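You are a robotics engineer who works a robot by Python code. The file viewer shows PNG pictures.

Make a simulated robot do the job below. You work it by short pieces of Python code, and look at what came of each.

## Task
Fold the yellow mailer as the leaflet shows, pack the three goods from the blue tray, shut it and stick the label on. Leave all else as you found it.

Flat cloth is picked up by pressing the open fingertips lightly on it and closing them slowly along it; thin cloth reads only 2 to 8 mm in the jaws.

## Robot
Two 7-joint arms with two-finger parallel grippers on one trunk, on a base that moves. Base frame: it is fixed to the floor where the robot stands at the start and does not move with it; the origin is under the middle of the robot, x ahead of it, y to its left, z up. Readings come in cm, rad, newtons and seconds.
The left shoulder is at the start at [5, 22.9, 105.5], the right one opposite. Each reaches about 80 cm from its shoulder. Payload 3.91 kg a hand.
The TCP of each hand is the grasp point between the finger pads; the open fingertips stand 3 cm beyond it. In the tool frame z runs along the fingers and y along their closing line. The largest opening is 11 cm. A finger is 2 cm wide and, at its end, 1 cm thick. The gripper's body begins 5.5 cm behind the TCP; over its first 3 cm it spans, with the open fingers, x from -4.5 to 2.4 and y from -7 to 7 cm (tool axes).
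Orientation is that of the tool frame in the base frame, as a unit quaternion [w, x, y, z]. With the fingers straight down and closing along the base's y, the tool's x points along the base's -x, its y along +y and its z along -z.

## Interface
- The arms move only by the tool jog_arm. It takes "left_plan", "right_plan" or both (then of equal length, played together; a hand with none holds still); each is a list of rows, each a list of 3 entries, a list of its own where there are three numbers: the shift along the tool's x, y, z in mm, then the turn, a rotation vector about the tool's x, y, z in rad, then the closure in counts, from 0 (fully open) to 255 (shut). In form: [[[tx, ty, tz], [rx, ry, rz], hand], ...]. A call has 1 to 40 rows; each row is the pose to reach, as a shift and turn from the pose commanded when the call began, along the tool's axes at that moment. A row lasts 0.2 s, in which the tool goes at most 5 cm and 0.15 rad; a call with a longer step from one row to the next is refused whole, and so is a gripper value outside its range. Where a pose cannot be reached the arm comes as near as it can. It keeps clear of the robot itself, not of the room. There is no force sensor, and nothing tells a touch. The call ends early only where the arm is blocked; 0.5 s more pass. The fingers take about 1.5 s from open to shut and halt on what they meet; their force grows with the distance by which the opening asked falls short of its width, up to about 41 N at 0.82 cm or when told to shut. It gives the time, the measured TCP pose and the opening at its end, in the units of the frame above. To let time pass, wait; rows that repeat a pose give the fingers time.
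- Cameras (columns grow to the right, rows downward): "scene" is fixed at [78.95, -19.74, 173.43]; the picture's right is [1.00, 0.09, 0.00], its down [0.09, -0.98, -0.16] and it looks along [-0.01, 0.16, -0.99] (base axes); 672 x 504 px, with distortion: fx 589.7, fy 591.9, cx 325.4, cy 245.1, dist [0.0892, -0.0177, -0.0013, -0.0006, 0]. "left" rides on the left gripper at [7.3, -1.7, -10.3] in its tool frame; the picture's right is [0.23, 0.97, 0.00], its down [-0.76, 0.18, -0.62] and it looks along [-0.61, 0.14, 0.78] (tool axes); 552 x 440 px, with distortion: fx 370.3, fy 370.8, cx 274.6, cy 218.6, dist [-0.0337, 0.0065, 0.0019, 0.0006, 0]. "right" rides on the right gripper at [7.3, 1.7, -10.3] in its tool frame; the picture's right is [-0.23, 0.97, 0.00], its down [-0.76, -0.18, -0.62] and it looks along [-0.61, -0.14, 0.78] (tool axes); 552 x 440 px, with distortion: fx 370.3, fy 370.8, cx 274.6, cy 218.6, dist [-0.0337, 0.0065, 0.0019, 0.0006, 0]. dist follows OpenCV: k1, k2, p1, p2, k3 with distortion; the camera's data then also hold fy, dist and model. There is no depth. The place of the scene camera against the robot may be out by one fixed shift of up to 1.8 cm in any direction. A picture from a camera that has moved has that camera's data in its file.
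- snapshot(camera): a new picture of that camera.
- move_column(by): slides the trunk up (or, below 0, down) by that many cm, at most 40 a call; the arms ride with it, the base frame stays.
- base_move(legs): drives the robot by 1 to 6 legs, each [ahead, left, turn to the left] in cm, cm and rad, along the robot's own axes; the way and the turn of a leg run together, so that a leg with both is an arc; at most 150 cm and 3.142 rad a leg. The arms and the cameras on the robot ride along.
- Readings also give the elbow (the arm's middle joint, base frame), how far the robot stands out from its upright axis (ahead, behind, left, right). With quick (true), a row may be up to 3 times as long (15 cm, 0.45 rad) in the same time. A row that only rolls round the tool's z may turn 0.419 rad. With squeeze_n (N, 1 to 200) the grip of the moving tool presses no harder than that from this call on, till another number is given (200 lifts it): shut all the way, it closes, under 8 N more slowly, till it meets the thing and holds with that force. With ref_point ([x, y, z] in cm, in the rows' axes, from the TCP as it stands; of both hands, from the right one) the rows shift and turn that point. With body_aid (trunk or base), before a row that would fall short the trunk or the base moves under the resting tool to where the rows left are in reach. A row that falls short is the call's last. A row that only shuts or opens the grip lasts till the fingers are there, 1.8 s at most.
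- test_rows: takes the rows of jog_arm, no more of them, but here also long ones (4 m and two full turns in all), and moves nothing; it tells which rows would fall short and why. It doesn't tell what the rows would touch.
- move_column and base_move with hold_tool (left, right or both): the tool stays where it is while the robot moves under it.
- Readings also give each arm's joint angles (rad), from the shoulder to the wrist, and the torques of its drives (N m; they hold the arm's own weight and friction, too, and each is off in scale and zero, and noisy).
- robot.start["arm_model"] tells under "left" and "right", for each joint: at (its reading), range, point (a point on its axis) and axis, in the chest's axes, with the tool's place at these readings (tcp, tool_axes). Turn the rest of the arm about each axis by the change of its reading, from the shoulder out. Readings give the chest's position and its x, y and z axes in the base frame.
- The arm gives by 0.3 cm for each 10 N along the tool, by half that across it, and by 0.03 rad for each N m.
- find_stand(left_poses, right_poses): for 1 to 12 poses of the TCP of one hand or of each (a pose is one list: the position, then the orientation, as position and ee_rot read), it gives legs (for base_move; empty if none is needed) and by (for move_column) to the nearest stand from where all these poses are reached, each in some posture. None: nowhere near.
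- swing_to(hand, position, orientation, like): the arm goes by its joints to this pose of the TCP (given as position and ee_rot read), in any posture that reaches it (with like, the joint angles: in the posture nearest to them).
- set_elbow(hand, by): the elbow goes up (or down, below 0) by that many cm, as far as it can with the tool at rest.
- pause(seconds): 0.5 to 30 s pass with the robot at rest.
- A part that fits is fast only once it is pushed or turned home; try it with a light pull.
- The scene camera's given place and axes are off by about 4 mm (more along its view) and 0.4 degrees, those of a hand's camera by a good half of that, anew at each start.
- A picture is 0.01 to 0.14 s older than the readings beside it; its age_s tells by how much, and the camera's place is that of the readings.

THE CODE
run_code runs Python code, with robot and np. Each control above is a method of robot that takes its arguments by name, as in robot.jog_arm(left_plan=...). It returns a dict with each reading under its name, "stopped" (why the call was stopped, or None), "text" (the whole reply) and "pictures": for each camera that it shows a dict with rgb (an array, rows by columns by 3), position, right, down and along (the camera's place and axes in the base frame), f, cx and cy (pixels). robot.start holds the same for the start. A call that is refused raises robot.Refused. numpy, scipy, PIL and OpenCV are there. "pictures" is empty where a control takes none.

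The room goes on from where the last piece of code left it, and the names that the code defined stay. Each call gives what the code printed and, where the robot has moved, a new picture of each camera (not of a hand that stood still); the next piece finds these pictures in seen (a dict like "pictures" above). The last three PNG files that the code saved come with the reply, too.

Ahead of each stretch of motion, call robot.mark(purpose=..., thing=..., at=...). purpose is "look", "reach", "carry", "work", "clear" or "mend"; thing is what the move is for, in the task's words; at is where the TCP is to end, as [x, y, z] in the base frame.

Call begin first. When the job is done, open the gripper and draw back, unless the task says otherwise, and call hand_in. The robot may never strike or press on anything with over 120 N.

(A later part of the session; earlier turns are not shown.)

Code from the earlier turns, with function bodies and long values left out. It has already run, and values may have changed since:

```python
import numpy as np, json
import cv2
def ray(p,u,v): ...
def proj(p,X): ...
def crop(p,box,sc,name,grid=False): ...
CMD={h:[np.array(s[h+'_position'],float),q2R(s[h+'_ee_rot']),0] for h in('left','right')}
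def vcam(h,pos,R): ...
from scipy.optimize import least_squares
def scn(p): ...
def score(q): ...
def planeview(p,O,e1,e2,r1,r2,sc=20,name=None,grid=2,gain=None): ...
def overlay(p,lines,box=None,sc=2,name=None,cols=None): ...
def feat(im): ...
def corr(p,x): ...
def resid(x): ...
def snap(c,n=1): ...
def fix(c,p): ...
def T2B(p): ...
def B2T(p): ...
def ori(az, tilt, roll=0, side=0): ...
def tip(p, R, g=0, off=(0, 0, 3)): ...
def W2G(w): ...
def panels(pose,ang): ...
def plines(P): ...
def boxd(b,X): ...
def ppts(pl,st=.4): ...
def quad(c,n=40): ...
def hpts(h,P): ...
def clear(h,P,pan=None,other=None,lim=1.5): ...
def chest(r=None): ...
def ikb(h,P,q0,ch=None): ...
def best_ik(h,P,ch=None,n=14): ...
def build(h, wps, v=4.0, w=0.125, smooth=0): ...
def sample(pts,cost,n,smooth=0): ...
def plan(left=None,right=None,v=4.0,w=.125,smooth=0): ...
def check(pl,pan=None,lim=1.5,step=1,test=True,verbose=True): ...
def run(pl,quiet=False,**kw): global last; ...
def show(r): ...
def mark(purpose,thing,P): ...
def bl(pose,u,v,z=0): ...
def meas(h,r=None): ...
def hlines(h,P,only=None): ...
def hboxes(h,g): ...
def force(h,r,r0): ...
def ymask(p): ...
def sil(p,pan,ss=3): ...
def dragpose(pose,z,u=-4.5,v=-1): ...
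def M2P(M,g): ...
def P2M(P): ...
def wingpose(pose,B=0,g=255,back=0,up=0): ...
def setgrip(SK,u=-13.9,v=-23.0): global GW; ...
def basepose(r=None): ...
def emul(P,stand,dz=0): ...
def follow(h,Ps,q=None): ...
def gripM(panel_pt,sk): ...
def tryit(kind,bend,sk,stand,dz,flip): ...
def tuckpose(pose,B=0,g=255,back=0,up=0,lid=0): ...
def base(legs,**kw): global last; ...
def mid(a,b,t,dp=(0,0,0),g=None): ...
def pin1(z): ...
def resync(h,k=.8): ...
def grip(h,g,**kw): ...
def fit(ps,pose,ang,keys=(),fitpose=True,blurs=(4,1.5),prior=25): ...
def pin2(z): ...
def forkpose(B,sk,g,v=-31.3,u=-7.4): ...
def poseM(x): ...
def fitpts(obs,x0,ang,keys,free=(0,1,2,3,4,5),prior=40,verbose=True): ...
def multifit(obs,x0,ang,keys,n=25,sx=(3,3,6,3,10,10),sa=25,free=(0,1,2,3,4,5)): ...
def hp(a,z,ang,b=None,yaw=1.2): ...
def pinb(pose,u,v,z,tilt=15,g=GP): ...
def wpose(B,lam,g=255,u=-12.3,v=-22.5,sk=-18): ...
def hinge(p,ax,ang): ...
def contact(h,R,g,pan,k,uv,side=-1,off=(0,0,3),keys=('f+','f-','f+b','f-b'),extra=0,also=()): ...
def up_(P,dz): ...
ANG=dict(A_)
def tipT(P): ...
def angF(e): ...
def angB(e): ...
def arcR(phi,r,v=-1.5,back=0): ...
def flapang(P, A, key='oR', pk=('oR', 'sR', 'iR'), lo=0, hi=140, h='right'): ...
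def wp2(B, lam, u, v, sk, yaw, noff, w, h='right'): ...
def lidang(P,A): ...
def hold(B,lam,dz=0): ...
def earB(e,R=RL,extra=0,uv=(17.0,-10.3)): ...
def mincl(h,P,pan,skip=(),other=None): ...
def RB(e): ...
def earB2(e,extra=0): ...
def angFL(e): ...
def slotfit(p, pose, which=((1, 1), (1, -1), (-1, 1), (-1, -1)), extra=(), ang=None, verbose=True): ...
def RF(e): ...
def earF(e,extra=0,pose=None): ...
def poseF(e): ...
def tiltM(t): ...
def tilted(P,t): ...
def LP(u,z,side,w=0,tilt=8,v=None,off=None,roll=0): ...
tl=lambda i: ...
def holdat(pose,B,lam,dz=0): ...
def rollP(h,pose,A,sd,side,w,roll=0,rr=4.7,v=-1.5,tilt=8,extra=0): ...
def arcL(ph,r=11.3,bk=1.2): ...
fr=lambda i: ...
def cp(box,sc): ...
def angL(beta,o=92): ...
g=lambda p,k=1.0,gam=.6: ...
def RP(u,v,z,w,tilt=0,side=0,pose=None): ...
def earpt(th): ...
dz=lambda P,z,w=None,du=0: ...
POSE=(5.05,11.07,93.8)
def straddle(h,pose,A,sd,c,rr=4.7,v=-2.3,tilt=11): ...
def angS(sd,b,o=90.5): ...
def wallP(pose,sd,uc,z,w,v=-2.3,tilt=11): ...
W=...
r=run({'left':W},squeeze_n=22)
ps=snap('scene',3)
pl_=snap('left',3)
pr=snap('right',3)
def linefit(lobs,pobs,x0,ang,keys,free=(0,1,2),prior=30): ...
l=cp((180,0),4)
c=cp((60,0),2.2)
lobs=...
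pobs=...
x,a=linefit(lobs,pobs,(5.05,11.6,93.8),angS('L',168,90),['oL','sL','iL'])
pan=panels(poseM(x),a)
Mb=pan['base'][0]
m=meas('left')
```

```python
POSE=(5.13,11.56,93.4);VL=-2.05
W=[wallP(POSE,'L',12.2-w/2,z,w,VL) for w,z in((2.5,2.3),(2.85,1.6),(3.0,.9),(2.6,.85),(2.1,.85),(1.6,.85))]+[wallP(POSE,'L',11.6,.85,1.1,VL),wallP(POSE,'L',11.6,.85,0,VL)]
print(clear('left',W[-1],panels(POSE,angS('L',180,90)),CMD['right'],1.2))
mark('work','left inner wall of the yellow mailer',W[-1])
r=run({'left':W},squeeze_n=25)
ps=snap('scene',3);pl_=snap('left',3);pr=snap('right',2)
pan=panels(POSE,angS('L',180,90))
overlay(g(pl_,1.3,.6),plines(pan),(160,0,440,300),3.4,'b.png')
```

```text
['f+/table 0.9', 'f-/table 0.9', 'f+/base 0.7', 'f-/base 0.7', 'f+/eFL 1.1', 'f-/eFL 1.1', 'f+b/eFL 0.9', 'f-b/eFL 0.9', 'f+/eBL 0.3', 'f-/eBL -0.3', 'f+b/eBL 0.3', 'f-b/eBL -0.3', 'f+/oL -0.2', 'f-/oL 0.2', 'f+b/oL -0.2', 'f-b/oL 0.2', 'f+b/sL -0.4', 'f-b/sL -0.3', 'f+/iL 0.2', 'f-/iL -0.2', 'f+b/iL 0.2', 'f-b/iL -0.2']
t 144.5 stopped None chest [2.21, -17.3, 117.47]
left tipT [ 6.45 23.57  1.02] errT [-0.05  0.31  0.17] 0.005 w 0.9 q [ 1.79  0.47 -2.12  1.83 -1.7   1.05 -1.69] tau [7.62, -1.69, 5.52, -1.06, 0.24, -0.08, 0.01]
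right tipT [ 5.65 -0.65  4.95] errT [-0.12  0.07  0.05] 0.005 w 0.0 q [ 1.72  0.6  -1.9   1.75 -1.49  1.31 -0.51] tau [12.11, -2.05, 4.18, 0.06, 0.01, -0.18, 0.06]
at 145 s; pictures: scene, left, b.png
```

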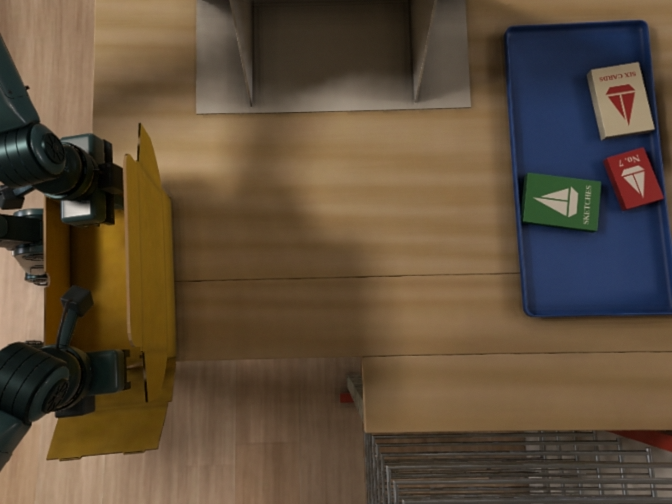

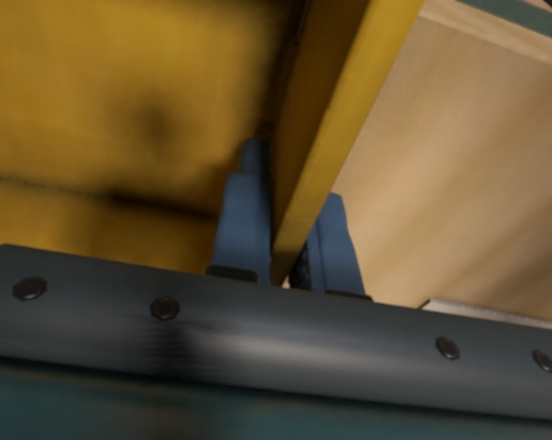

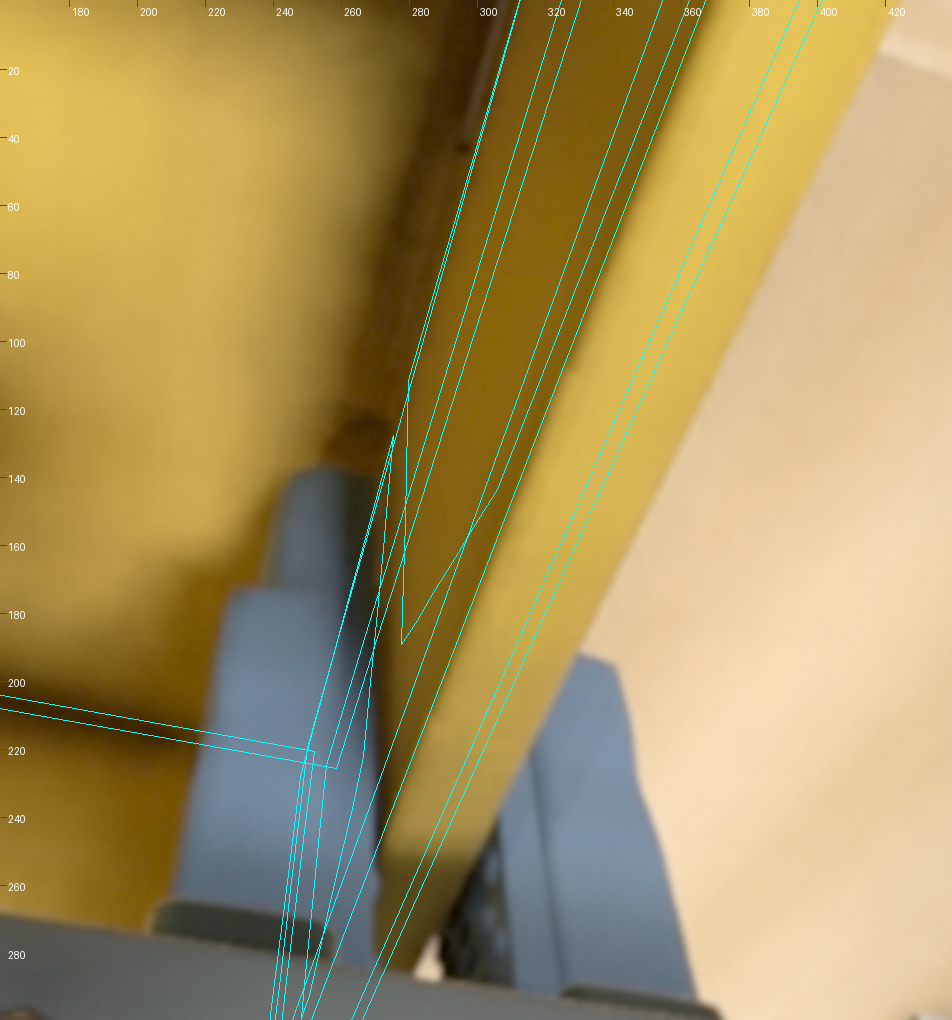

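```python
p8=snap('left',8)
crop(g(p8,3.0,.7),(250,0,350,130),8,'a.png',True)
l=cp((160,0),3.4);c=cp((60,0),2.2)
overlay(g(pr,1.3,.7),plines(pan),(60,0,530,230),2.2,'c.png')
print(r['text'][-300:])
```

```text
llow a turn about the tool's z of: [1.222, -4.712]
trunk travel left (down, up): [-39.6, 10.7]
robot x, y, heading: [2.04, -17.63, 0.108]
stands out: [51.5, 29.5, 42.3, 45.6]
chest position: [2.21, -17.3, 117.47]
chest axes: [[0.9941, 0.1089, 0.0007], [-0.1089, 0.9941, -0.0001], [-0.0007, 0.0, 1.0]]
at 145 s; pictures: a.png, c.png
```

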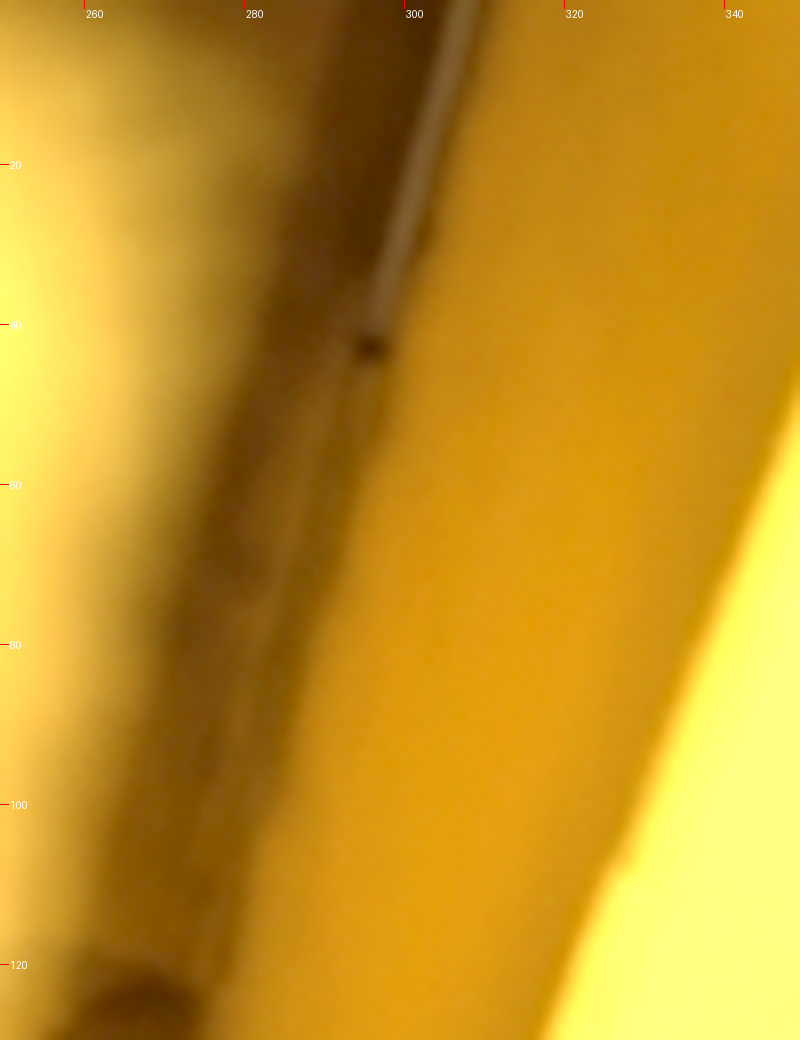

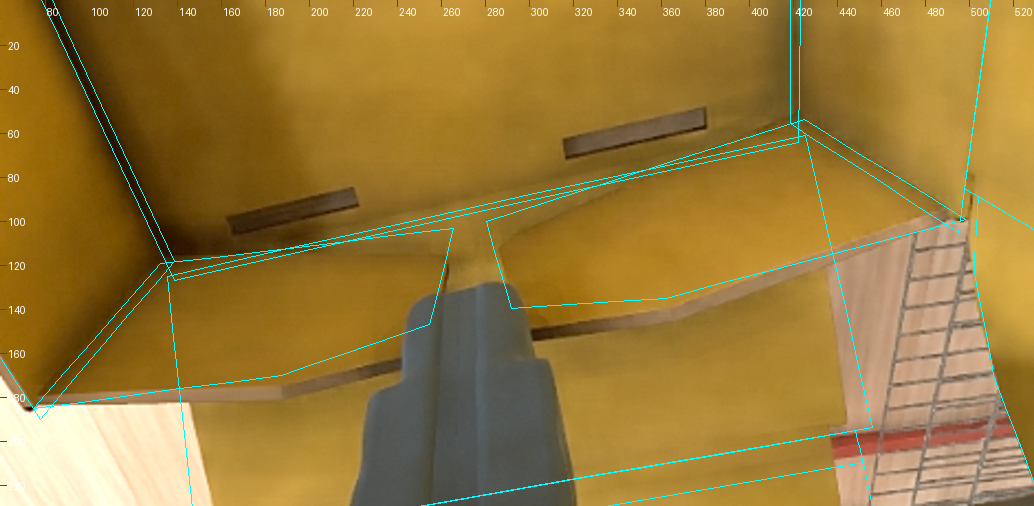

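```python
def spinefit(p,sd='L'):
    # edges of the bright top strip, row by row
    im=p['rgb'].astype(float);o=[]
    for y in(10,60,110,160):
        row=cv2.GaussianBlur(im[y-2:y+3].mean(0)[None],(0,0),1)[0];gr=np.gradient(row[:,0]+row[:,1]);gb=np.gradient(row[:,2]-.5*row[:,1])
        x0=int(370-y*.42);a=x0-15+np.argmax(gr[x0-15:x0+15]);x1=int(420-y*.49);b=x1-15+np.argmax(gb[x1-15:x1+15])
        sub=lambda f,i:i+.5*(f[i-1]-f[i+1])/(f[i-1]-2*f[i]+f[i+1])
        o.append((y,round(sub(gr,a),1),round(sub(gb,b),1)))
    return o
print(spinefit(p8))
L0=tuple(CMD['left'])
mark('work','left inner wall of the yellow mailer',dz(L0,-.4,None,.3))
r=run({'left':[dz(L0,0,None,.2),dz(L0,-.15,None,.3),dz(L0,-.3,None,.3),dz(L0,-.4,None,.3),dz(L0,-.4,None,.3)]},squeeze_n=8)
p9=snap('left',8);print(spinefit(p9))
crop(g(p9,3.0,.7),(250,0,350,130),8,'a.png',True)
```

```text
[(10, np.float64(366.1), np.float64(419.4)), (60, np.float64(346.1), np.float64(394.3)), (110, np.float64(325.7), np.float64(369.8)), (160, np.float64(306.3), np.float64(344.8))]
t 145.6 stopped None chest [2.12, -17.35, 117.54]
left tipT [ 6.44 23.58  1.02] errT [-0.04  0.02  0.57] 0.005 w 0.89 q [ 1.78  0.48 -2.12  1.83 -1.71  1.05 -1.7 ] tau [6.03, 1.63, 0.99, -0.8, -0.05, 0.51, 0.08]
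right tipT [ 5.65 -0.66  4.96] errT [-0.13  0.06  0.06] 0.006 w 0.0 q [ 1.72  0.6  -1.9   1.75 -1.49  1.31 -0.51] tau [12.75, -1.48, 3.89, 0.59, 0.12, 0.13, -0.02]
[(10, np.float64(365.4), np.float64(418.6)), (60, np.float64(345.6), np.float64(393.9)), (110, np.float64(325.0), np.float64(369.2)), (160, np.float64(306.0), np.float64(344.7))]
at 146 s; pictures: scene, a.png
```

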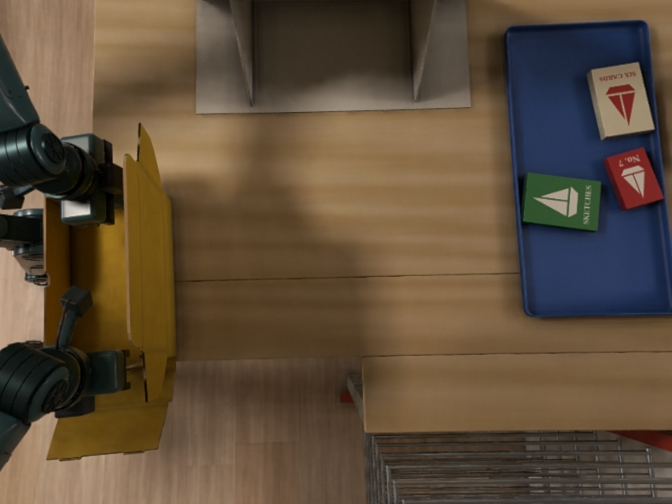

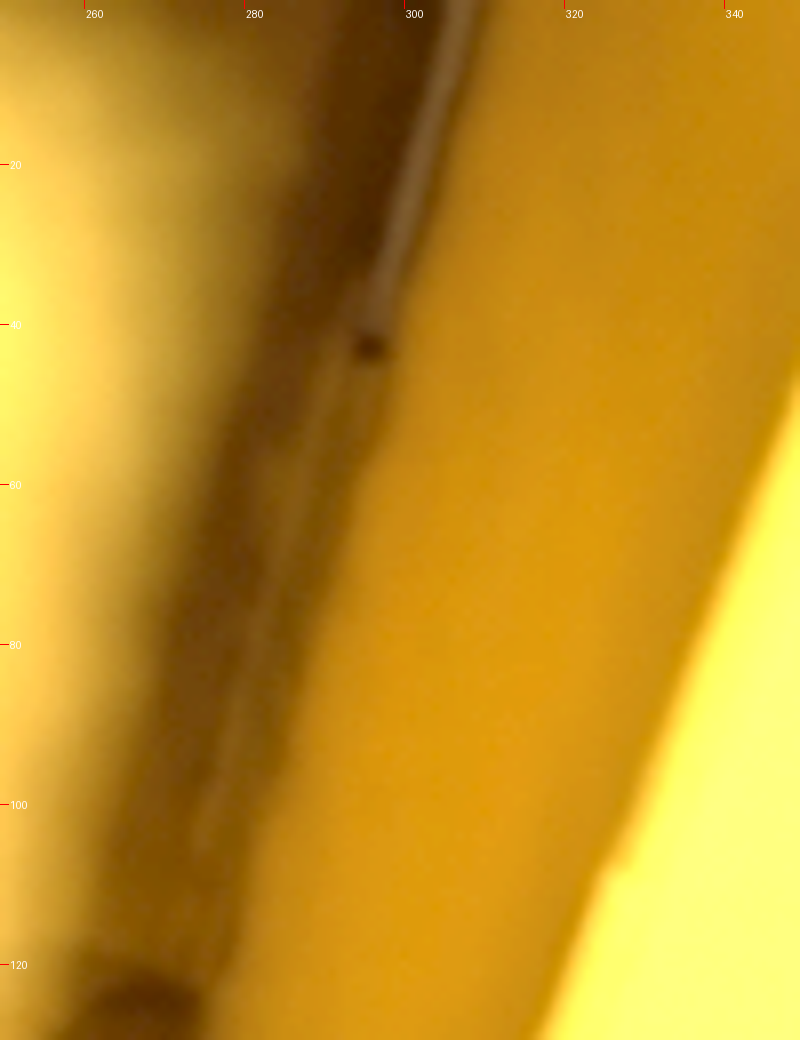

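```python
L0=tuple(CMD['left'])
r=run({'left':[dz(L0,0,1.25),dz(L0,.1,1.8),dz(L0,.6,2.6)]},squeeze_n=25)
p10=snap('left',8);print(spinefit(p10))
crop(g(p10,3.0,.7),(250,0,350,130),8,'a.png',True)
crop(g(p10,1.4,.6),(180,0,440,300),3,'b.png',True)
```

```text
t 146.7 stopped None chest [2.31, -17.3, 117.62]
left tipT [ 6.49 23.65  0.91] errT [ 0.02  0.07 -0.13] 0.004 w 2.63 q [ 1.79  0.48 -2.12  1.83 -1.7   1.06 -1.7 ] tau [9.9, 0.45, 7.13, -1.57, -0.04, 0.03, -0.07]
right tipT [ 5.66 -0.64  4.95] errT [-0.12  0.08  0.05] 0.005 w 0.0 q [ 1.72  0.6  -1.9   1.76 -1.49  1.31 -0.51] tau [12.65, -2.03, 4.21, 0.33, -0.07, -0.11, 0.05]
[(10, np.float64(349.5), np.float64(405.4)), (60, np.float64(331.3), np.float64(381.5)), (110, np.float64(312.8), np.float64(358.3)), (160, np.float64(294.8), np.float64(334.5))]
at 147 s; pictures: scene, left, a.png, b.png
```

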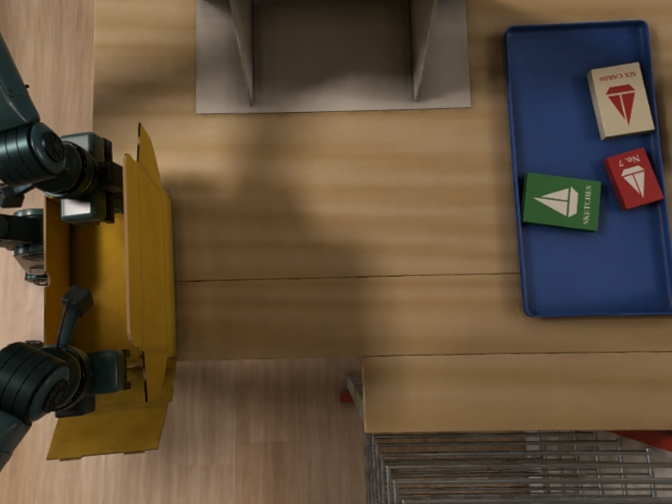

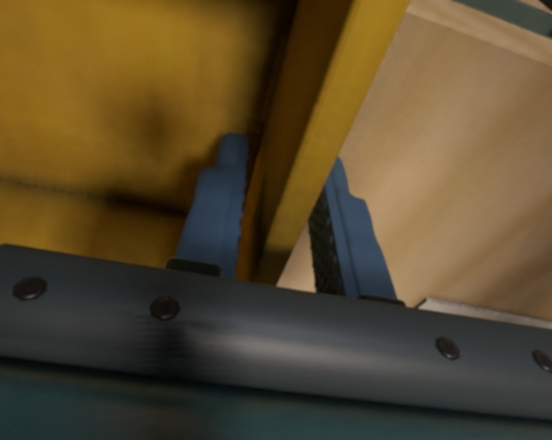

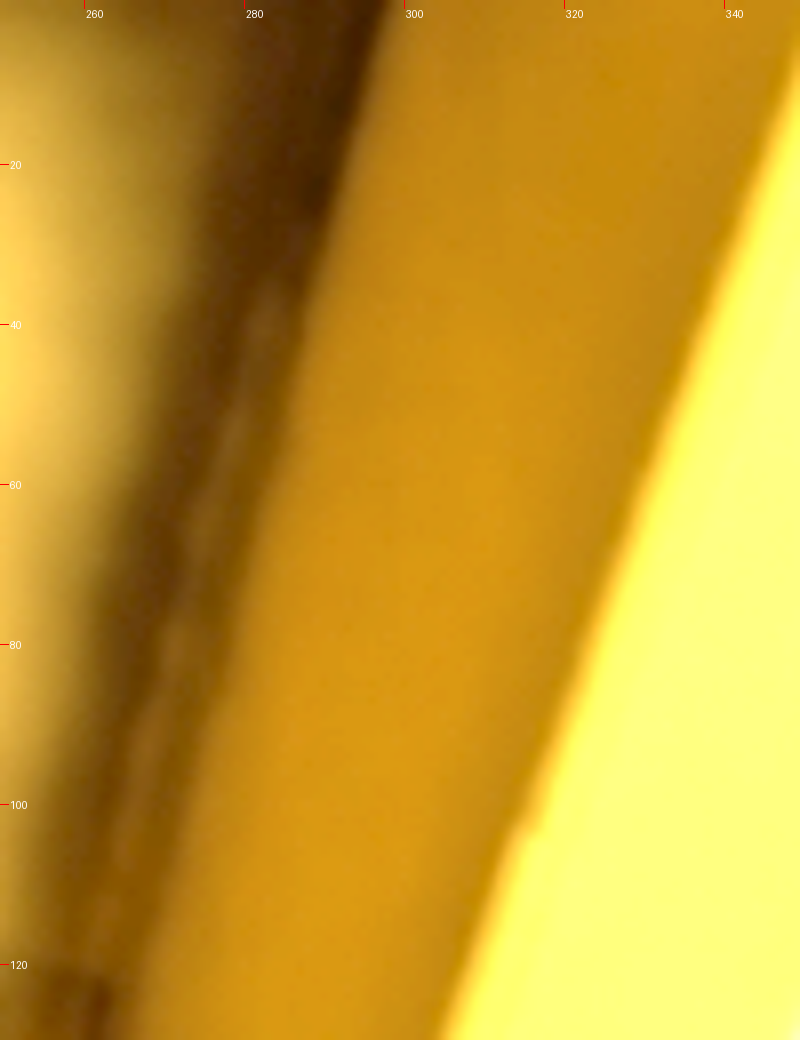

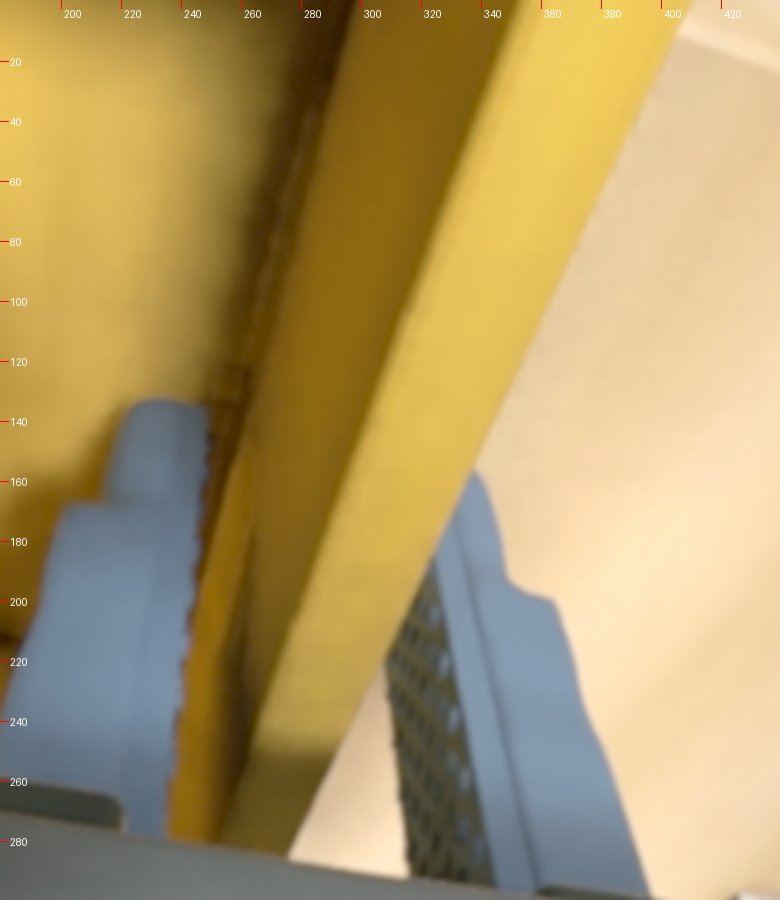

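```python
pr=snap('right',3);ps=snap('scene',3)
sf=spinefit(p10);c=cp((60,0),2.2)
lobs=[(p10,'sL',(19.3,-6,-.27),(19.3,6,-.27),[(sf[0][1],10),(sf[3][1],160)]),(p10,'sL',(18.45,-6,-.26),(18.45,6,-.26),[(sf[0][2],10),(sf[3][2],160)])]
pobs=[(pr,'base',(-11.3,5.5,-.1),c(230,226)),(pr,'base',(-11.3,2.4,-.1),c(356,197)),(pr,'base',(-11.3,-2.4,-.1),c(565,149)),(pr,'base',(-11.3,-5.5,-.1),c(706,117))]
x,a=linefit(lobs,pobs,(5.05,11.9,93.4),angS('L',180,90),['oL','sL'])
overlay(g(pr,1.3,.7),plines(panels(poseM(x),a)),(60,0,530,230),2.2,'c.png')
overlay(g(ps,1.1),plines(panels(poseM(x),a)),(20,160,220,480),3,'b.png')
```

```text
[ 5.05 11.85 93.37  0.    0.    0.  ] {'oL': 91.5, 'sL': 79.0} res [-0.1  0.1 -0.2  0.3  0.1 -0.1  0.3 -0.3 -0.3  0.  -0.   0.4  0.  -0.4]
at 147 s; pictures: c.png, b.png
```

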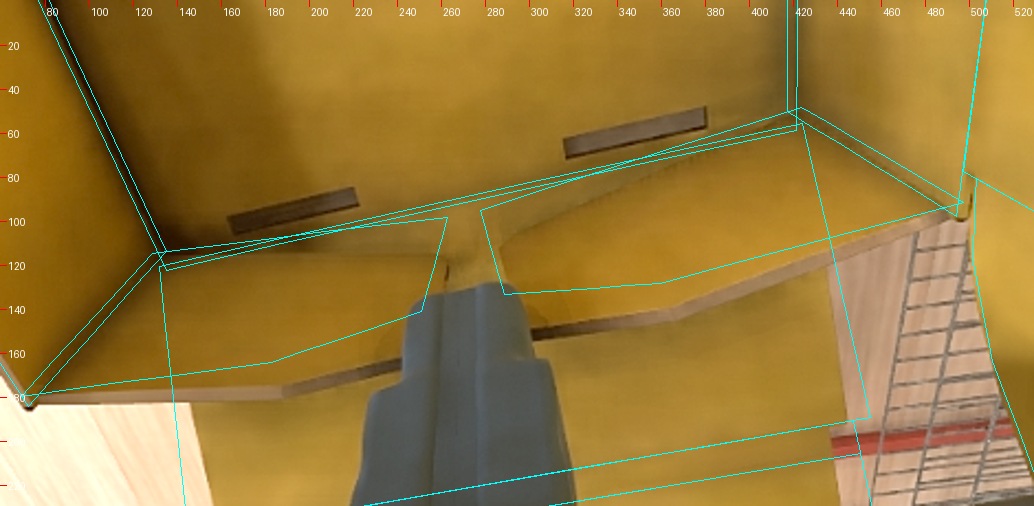

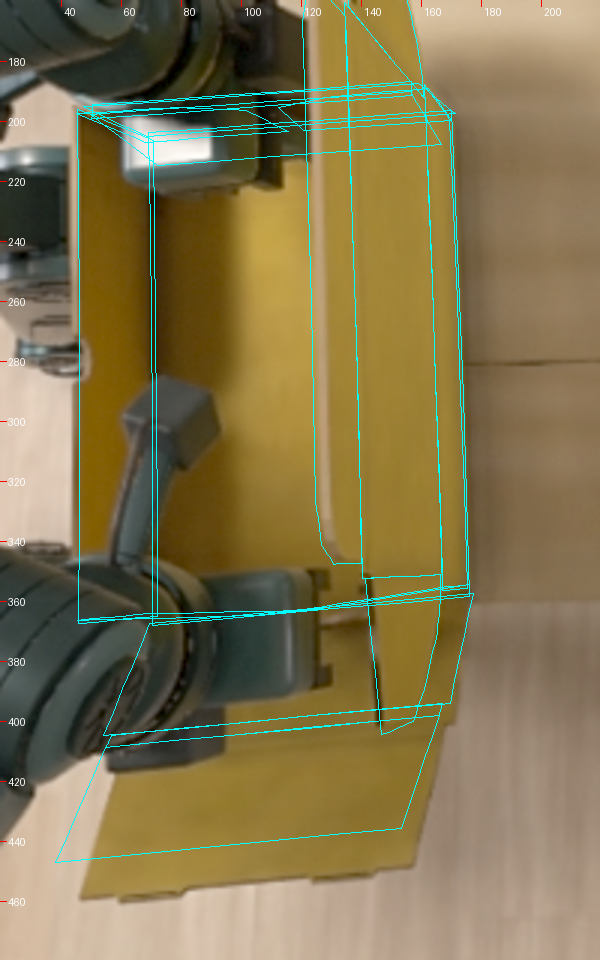

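```python
POSE=(5.05,11.88,93.37)
W=[wallP(POSE,'L',11.62,3.5,2.6,-1.7),wallP(POSE,'L',11.6,6.6,2.6,-1.2,9),wallP(POSE,'L',11.55,7.9,2.0,-.8,7),wallP(POSE,'L',11.5,8.0,.9,-.6,6),wallP(POSE,'L',11.5,7.8,0,-.5,6),wallP(POSE,'L',11.5,7.1,0,-.5,6),wallP(POSE,'L',11.5,6.55,0,-.5,6),wallP(POSE,'L',11.5,6.2,0,-.5,6),wallP(POSE,'L',11.5,6.05,0,-.5,6)]
mark('work','top of the left side wall of the yellow mailer',W[-1])
r=run({'left':W})
p11=snap('left',5)
overlay(g(p11,1.3,.6),plines(panels(POSE,angS('L',180,90))),(120,0,440,300),3,'b.png')
```

```text
t 148.7 stopped None chest [2.12, -17.4, 117.61]
left tipT [ 4.86 23.4   6.58] errT [-0.02  0.02  0.53] 0.003 w 0.01 q [ 1.88  0.51 -2.05  1.86 -1.49  1.17 -1.8 ] tau [4.88, -2.7, 3.22, -1.11, -0.03, -0.35, 0.06]
right tipT [ 5.65 -0.64  4.95] errT [-0.13  0.08  0.05] 0.005 w 0.0 q [ 1.71  0.6  -1.9   1.75 -1.5   1.3  -0.51] tau [12.21, -1.95, 4.08, 0.59, 0.18, -0.05, 0.02]
at 149 s; pictures: scene, left, b.png
```

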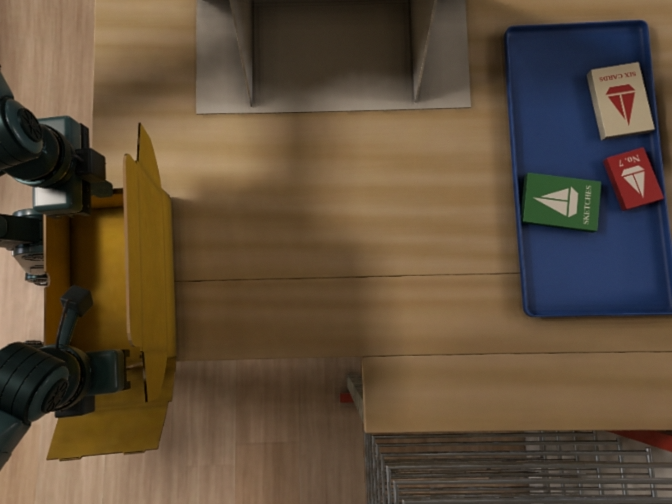

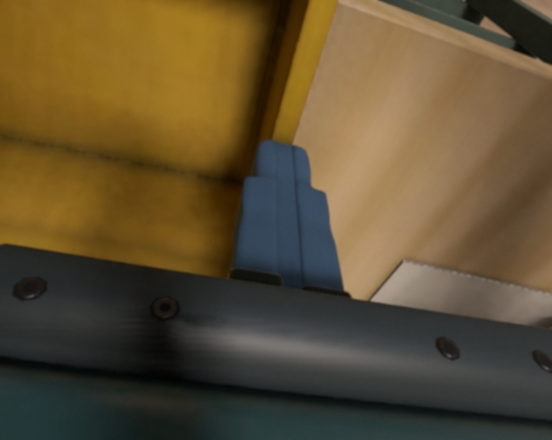

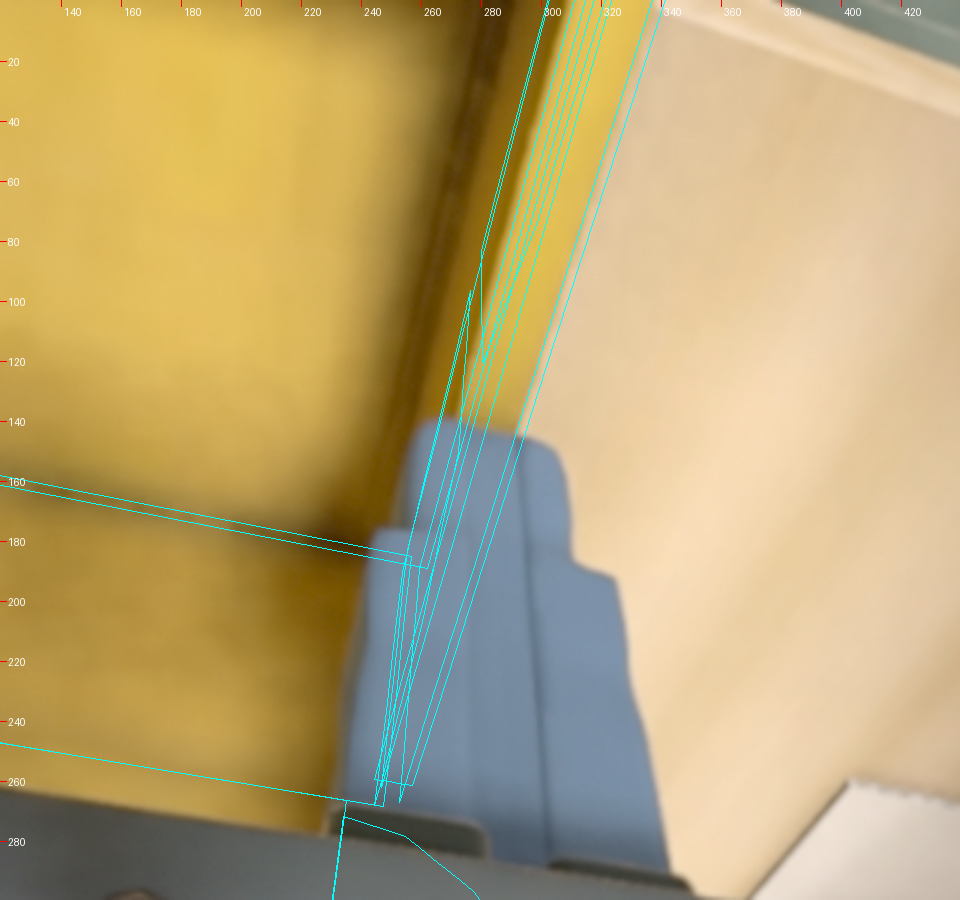

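```python
ANG.update({'oL':90,'sL':90,'iL':90,'eFL':90,'eBL':90,'F':85,'B':85,'lid':1,'oR':42,'sR':3,'iR':3,'eFR':82,'eBR':82})
R0=tuple(CMD['right'])
def RQ(u,z,side,w=0,tilt=8,v=-2.0,roll=0): return tip(bl(POSE,u,v,z),ori(POSE[2]-90,tilt,roll,side),W2G(w) if w>0 else 255)
A_=dz(R0,0,None,1.0);Bq=dz(R0,3.5,None,.6)
End=RQ(-24.3,9.0,32,roll=12)
def via(t,u,v,z): m_=mid(Bq,End,t);return tip(bl(POSE,u,v,z),m_[1],255)
W1=[A_+(.6,),Bq+(2.5,),via(.3,-15.5,-.3,12),via(.68,-22,-1.4,12.8),End,RQ(-23,7.0,32,roll=12)+(2.5,)]
def arcR2(ph,r=11.6,bk=1.25): c,s=np.cos(np.radians(ph)),np.sin(np.radians(ph));return (-(11.95+r*c+bk*s),r*s-bk*c)
W2=[RQ(*arcR2(ph),sd,roll=rl)+(1.8,) for ph,sd,rl in((44,32,12),(56,32,12),(68,31,11),(80,29,9))]
bs=[(0,26,.8,7),(14,22,1.6,5),(28,18,2.5,3),(42,13,3.5,0),(56,9,4.5,0),(70,4,5.4,0),(86,0,6.3,0)]
W3=[rollP('right',POSE,{**angS('R',b_),'eFR':91,'eBR':91},'R',sd,w,rl,rr=5.0,v=-2.0,tilt=np.interp(b_,[0,86],[8,11]))+(1.1,) for b_,sd,w,rl in bs]
plA=plan(right=W1,smooth=1)
pan=panels(POSE,ANG)
for i,P in enumerate(plA['right']):print(i,tipT(P),clear('right',P,pan,CMD['left'],1.3))
plB=plan(right=W1+W2+W3);check(plB,None,verbose=False)
for (b_,*_),P in zip(bs,W3):print(b_,tipT(P),clear('right',P[:3],panels(POSE,angS('R',b_)),CMD['left'],1.3))
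print([x[0] for x in follow('right',[w[:3] for w in W1])])
```

```text
0 [ 5.7 -0.2  5.1] ['f+/eFR 0.8', 'f-/eFR -0.1', 'f+/eBR -0.1', 'f-/eBR 0.8']
1 [5.7 0.  6.1] ['f+/eFR 1.2', 'f-/eFR 0.7', 'f+/eBR 0.7', 'f-/eBR 1.2']
2 [ 5.7 -0.3  7.9] []
3 [ 5.9 -1.   9.3] []
4 [ 6.  -2.  10.3] []
5 [ 6.2 -3.  11.2] []
6 [ 6.4 -4.1 11.9] []
7 [ 6.7 -5.5 12.2] []
8 [ 7.1 -6.9 12.4] []
9 [ 7.4 -8.3 12.6] []
10 [ 7.7 -9.5 12.5] []
11 [  7.9 -10.4  12. ] []
12 [  8.1 -11.   11. ] []
13 [  8.3 -11.6  10. ] []
14 [  8.4 -11.7   8.8] []
15 [  8.4 -11.    7. ] []
right rows 30 min joint margin 0.37 end q [ 1.76  0.56 -1.88  1.82 -1.64  1.26 -1.93]
every row is in reach
0 [ 7.8 -1.4 11.8] ['f+/iR 0.3']
14 [ 7.7 -0.3 11.6] ['f+/iR 0.2']
28 [ 7.7  0.6 11.2] ['f+/iR 0.2']
42 [ 7.8  1.2 10.6] ['f+/iR 0.2']
56 [7.7 1.7 9.7] ['f+/iR 0.2']
70 [7.7 1.9 8.9] ['f+/iR 0.3']
86 [7.6 1.9 7.6] ['f+/iR 0.3']
[array([ 1.71,  0.57, -1.89,  1.74, -1.49,  1.31, -0.49]), array([ 1.77,  0.59, -1.86,  1.75, -1.43,  1.37, -0.51]), array([ 1.81,  0.82, -1.79,  1.88, -1.45,  1.29, -1.  ]), array([ 1.73,  1.09, -1.71,  1.83, -1.32,  1.18, -1.87]), array([ 1.55,  1.13, -1.66,  1.66, -1.11,  1.12, -2.64]), array([ 1.51,  1.1 , -1.68,  1.67, -1.13,  1.06, -2.62])]
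at 149 s; pictures: scene
```

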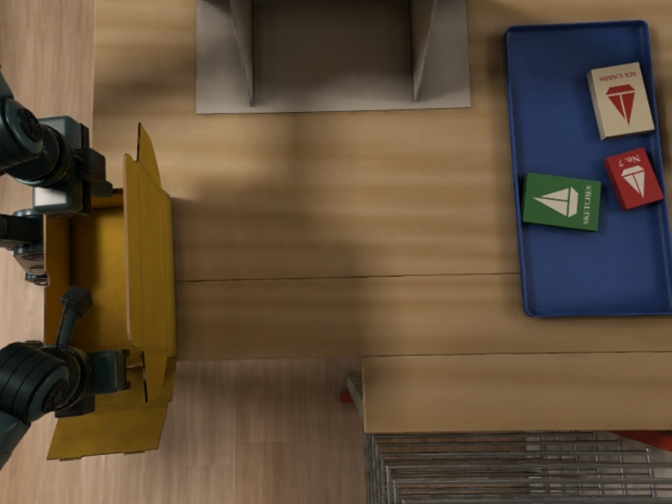

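```python
End=RQ(-25.2,8.3,32,roll=12)
sv=CMD['right'];CMD['right']=list(A_)
plA=plan(right=[Bq+(2.5,),via(.3,-15.5,-.3,12),via(.68,-22.5,-1.4,12.6),End],smooth=1);CMD['right']=sv
plA['right']=[dz(R0,0,None,.5),A_]+plA['right']
mark('reach','right side flap of the yellow mailer',End)
r=run(plA)
ps=snap('scene',3);pr=snap('right',3)
P2,A2=fit([ps],POSE,ANG,('oR','F'),fitpose=False);print(A2)
pan=panels(POSE,A2)
overlay(g(ps,1.1),plines(pan),(20,160,220,480),3,'b.png')
overlay(g(pr,1.1,.8),plines(pan),None,1.8,'c.png')
```

```text
t 153.2 stopped None chest [2.07, -17.31, 117.71]
left tipT [ 4.86 23.39  6.56] errT [-0.01  0.01  0.51] 0.003 w 0.01 q [ 1.88  0.51 -2.05  1.85 -1.49  1.17 -1.8 ] tau [5.48, -1.91, 3.45, -0.47, 0.07, -0.4, -0.02]
right tipT [  8.54 -13.16   8.14] errT [ 0.02 -0.01 -0.16] 0.003 w 0.0 q [ 1.51  1.14 -1.64  1.64 -1.11  1.12 -2.67] tau [11.84, -1.56, 6.28, 0.52, 0.45, -0.34, 0.01]
{'B': 85, 'lid': 1, 'tuck': 0, 'F': 84.6, 'eFR': 82, 'eFL': 90, 'eBR': 82, 'oR': 34.2, 'sR': 3, 'iR': 3, 'eBL': 90, 'oL': 90, 'sL': 90, 'iL': 90}
at 153 s; pictures: scene, right, b.png, c.png
```

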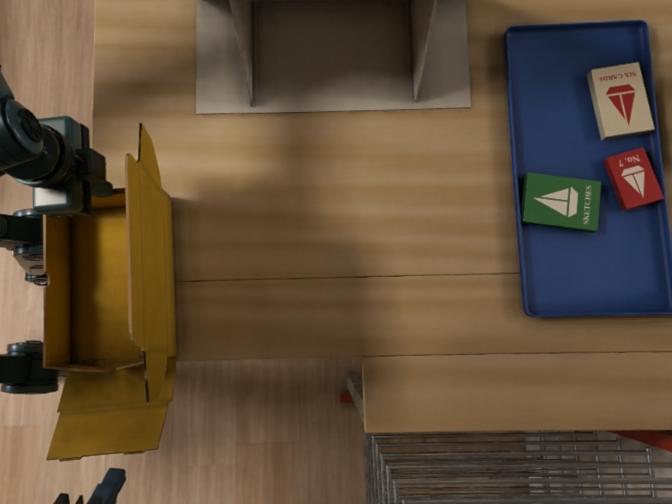

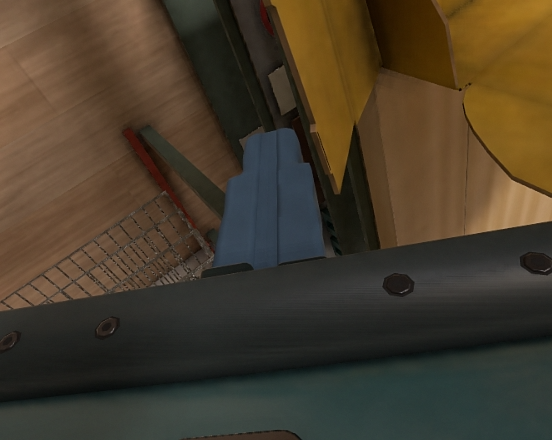

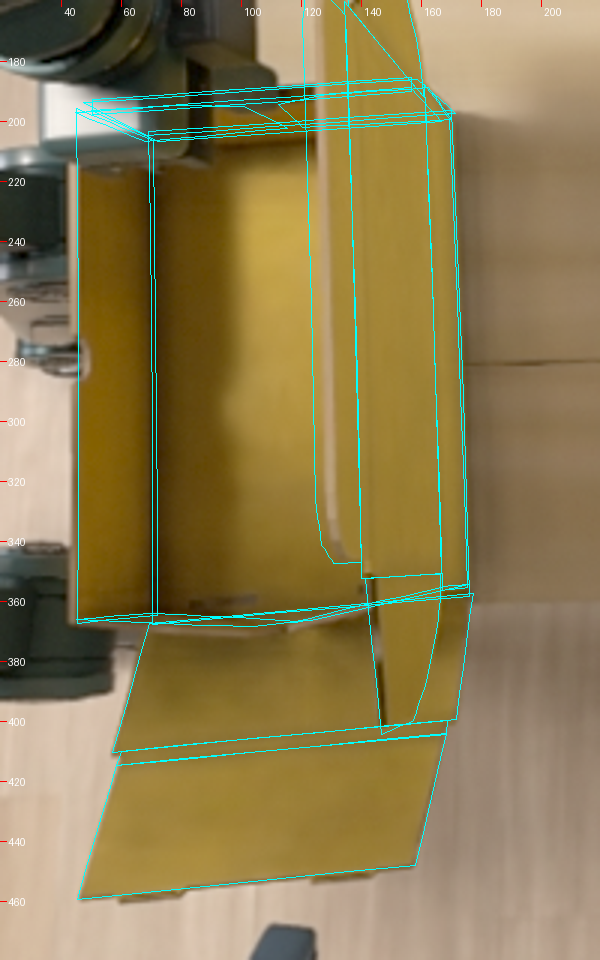

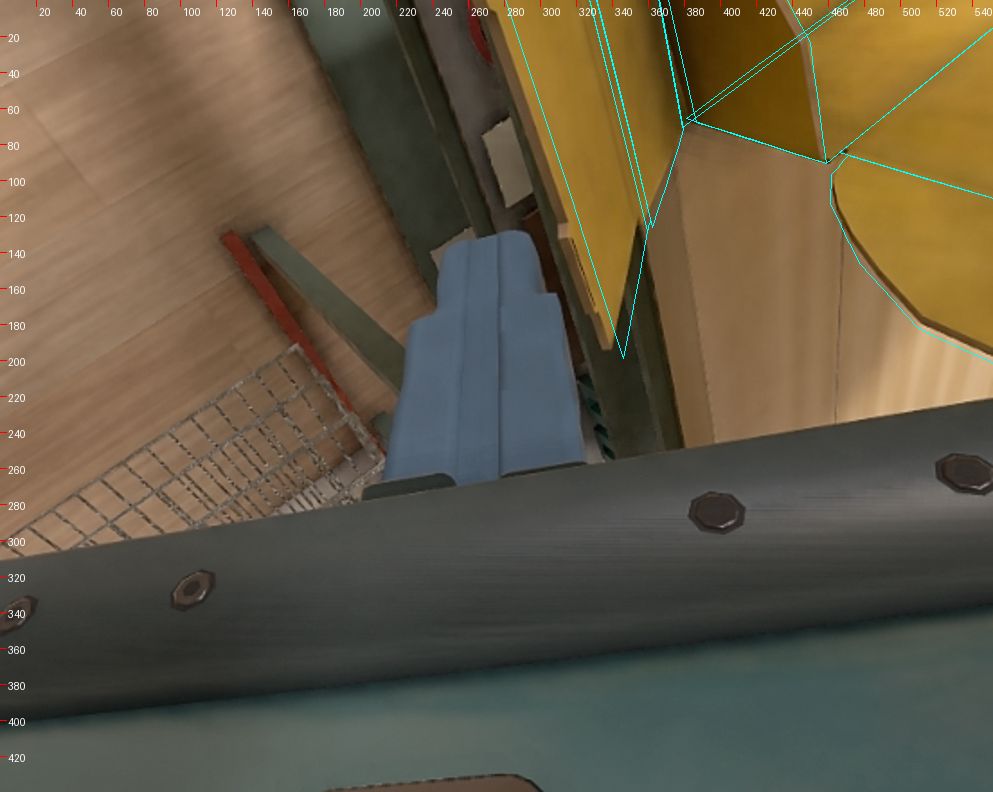

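```python
ANG.update({'oR':34,'F':84.6,'B':84.3})
W2=[RQ(-24.2,6.2,33,roll=12)+(2,),RQ(-22.2,6.0,33,roll=12)+(1.8,)]+[RQ(*arcR2(ph),sd,roll=rl)+(1.8,) for ph,sd,rl in((48,33,12),(58,32,12),(69,31,11),(80,29,9))]
pl=plan(right=W2+W3)
mark('work','right side wall of the yellow mailer',pl['right'][-1])
r=run(pl)
ps=snap('scene',3);pr=snap('right',3);pl_=snap('left',2)
pan=panels(POSE,{**angS('R',86),'eFR':91,'eBR':91})
overlay(g(ps,1.1),plines(pan),(20,160,220,480),3,'b.png')
overlay(g(pr,1.2,.7),plines(pan),(100,0,460,300),3,'c.png')
```

```text
t 156.8 stopped None chest [2.13, -17.34, 117.44]
left tipT [ 4.87 23.38  6.55] errT [-0.01 -0.    0.5 ] 0.003 w 0.01 q [ 1.89  0.51 -2.05  1.85 -1.49  1.17 -1.8 ] tau [5.74, -1.46, 2.88, -0.45, 0.11, -0.32, 0.02]
right tipT [7.73 1.92 7.48] errT [ 0.08 -0.03 -0.1 ] 0.007 w 6.26 q [ 1.76  0.57 -1.88  1.83 -1.64  1.26 -1.93] tau [13.1, -1.69, 5.08, -0.04, -0.25, 0.01, 0.02]
at 157 s; pictures: scene, right, b.png, c.png
```

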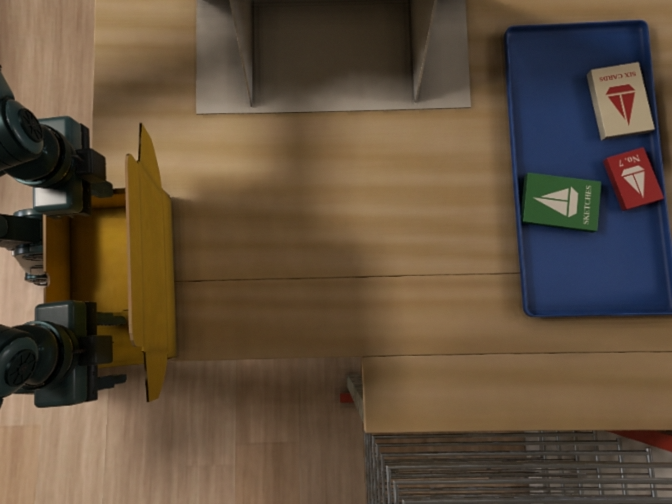

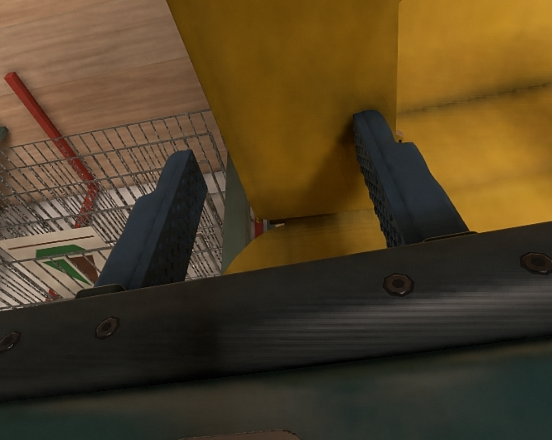

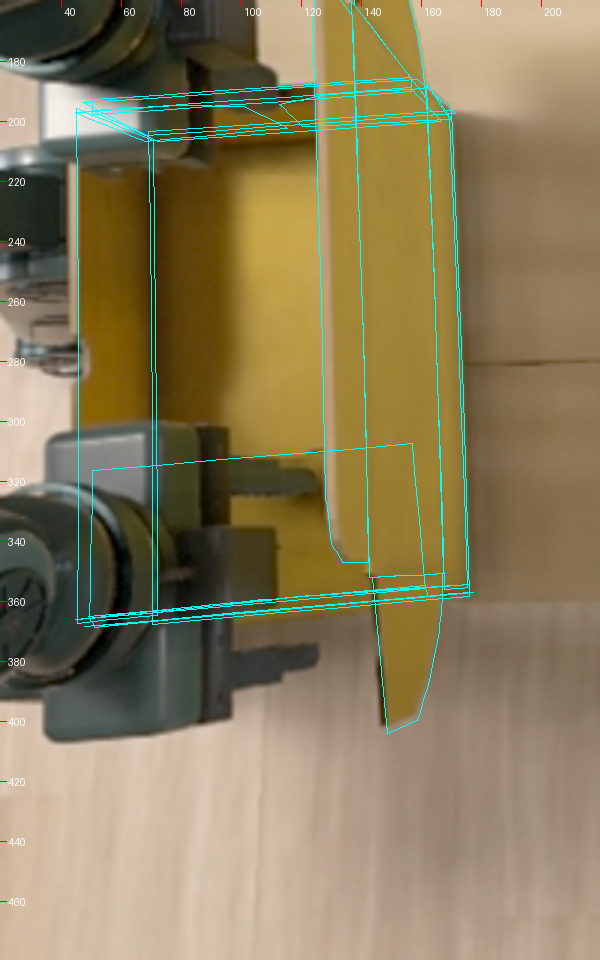

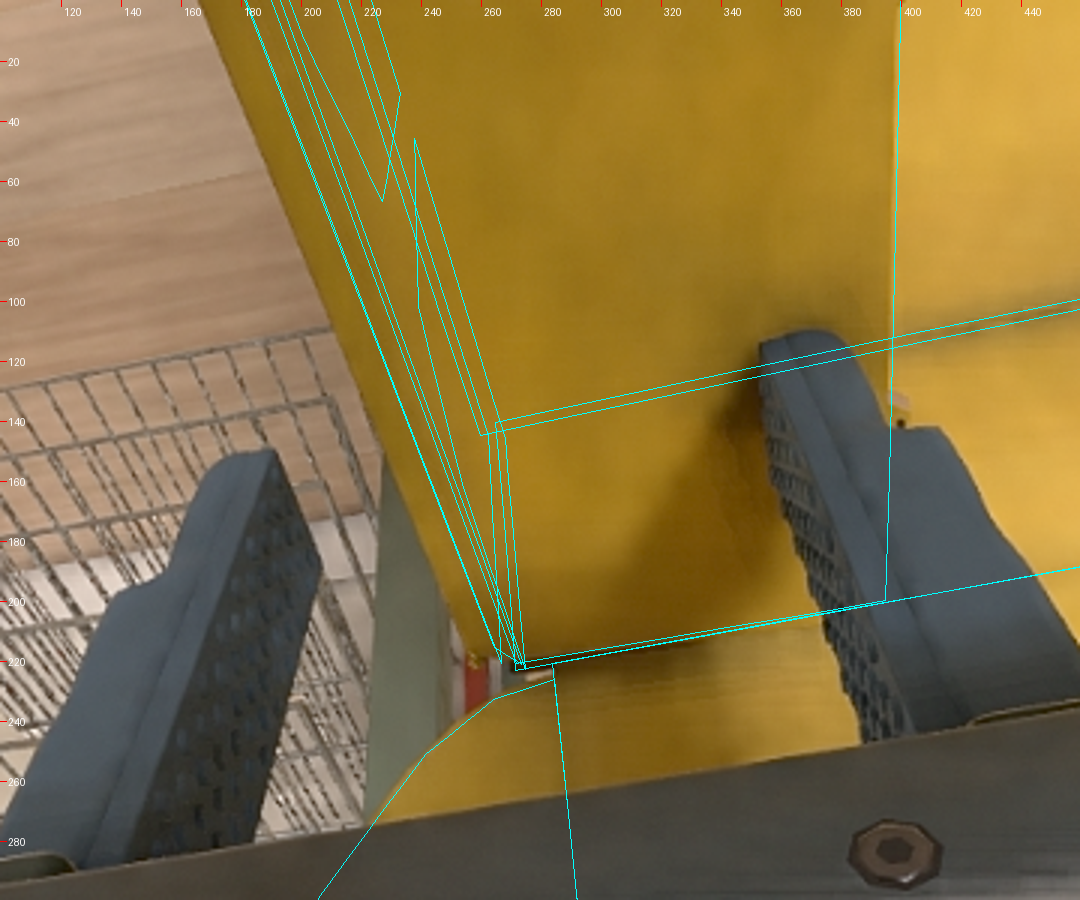

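```python
W=[]
for b_,c_,rr in((97,.85,4.7),(106,.7,4.9),(115,.55,5.1),(124,.45,5.3),(133,.4,5.5),(142,.4,5.65),(151,.4,5.75),(160,.4,5.8)):
    A1={**angS('R',b_,88.5),'eFR':89,'eBR':89}
    P,w,pad=straddle('right',POSE,A1,'R',c_,rr,-2.0);W.append(P);print(b_,round(w,2),pad,tipT(P),clear('right',P,panels(POSE,A1),CMD['left'],.6))
W+=[wallP(POSE,'R',12.45-w/2,.9,w,-2.0) for w in(2.6,2.1)]+[wallP(POSE,'R',11.6,.9,1.55,-2.0),wallP(POSE,'R',11.62,.9,1.1,-2.0),wallP(POSE,'R',11.62,.9,0,-2.0)]
print([tipT(P) for P in W[-6:]])
mark('work','right inner wall of the yellow mailer',W[-1])
r=run({'right':W},squeeze_n=25)
ps=snap('scene',3);pr=snap('right',6)
pan=panels(POSE,angS('R',180,90))
overlay(g(ps,1.1),plines(pan),(20,160,220,420),3,'b.png')
overlay(g(pr,1.4,.6),plines(pan),(100,0,400,300),3,'c.png')
```

```text
97 6.04 [-6.91 -2.    6.75] [7.6 2.1 6.8] ['f+/iR 0.3']
106 6.03 [-6.77 -2.    5.88] [7.6 2.2 5.9] ['f+/iR 0.3']
115 5.89 [-6.76 -2.    5.05] [7.6 2.3 5. ] ['f+/iR 0.3']
124 5.61 [-6.94 -2.    4.1 ] [7.6 2.3 4.1] ['f-/sR 0.6', 'f+/iR 0.3']
133 5.28 [-7.22 -2.    3.27] [7.6 2.2 3.3] ['f-/sR 0.5', 'f-b/sR 0.5', 'f+/iR 0.3']
142 4.67 [-7.83 -2.    2.37] [7.6 1.9 2.4] ['f-b/sR 0.5', 'f+/iR 0.2']
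151 4.12 [-8.38 -2.    1.78] [7.7 1.6 1.8] ['f-b/oR 0.6', 'f-b/sR 0.5', 'f+/iR 0.3']
160 3.35 [-9.15 -2.    1.26] [7.7 1.2 1.3] ['f-b/sR 0.5', 'f+/iR 0.4']
[array([7.7, 1.2, 1.3]), array([7.7, 0.9, 0.9]), array([7.7, 0.6, 0.9]), array([7.7, 0.4, 0.9]), array([7.7, 0.4, 0.9]), array([7.7, 0.4, 0.9])]
t 160.0 stopped None chest [2.19, -17.4, 117.62]
left tipT [ 4.95 23.25  6.73] errT [ 0.07 -0.12  0.68] 0.006 w 0.01 q [ 1.88  0.51 -2.05  1.85 -1.49  1.17 -1.8 ] tau [5.5, -1.37, 2.98, -0.08, 0.24, -0.15, 0.02]
right tipT [7.77 0.59 1.3 ] errT [0.03 0.14 0.4 ] 0.019 w 1.28 q [ 1.66  0.58 -1.96  1.8  -1.76  1.14 -1.92] tau [10.47, -1.68, 1.64, -0.64, -0.29, 0.7, 0.02]
at 160 s; pictures: scene, right, b.png, c.png
```

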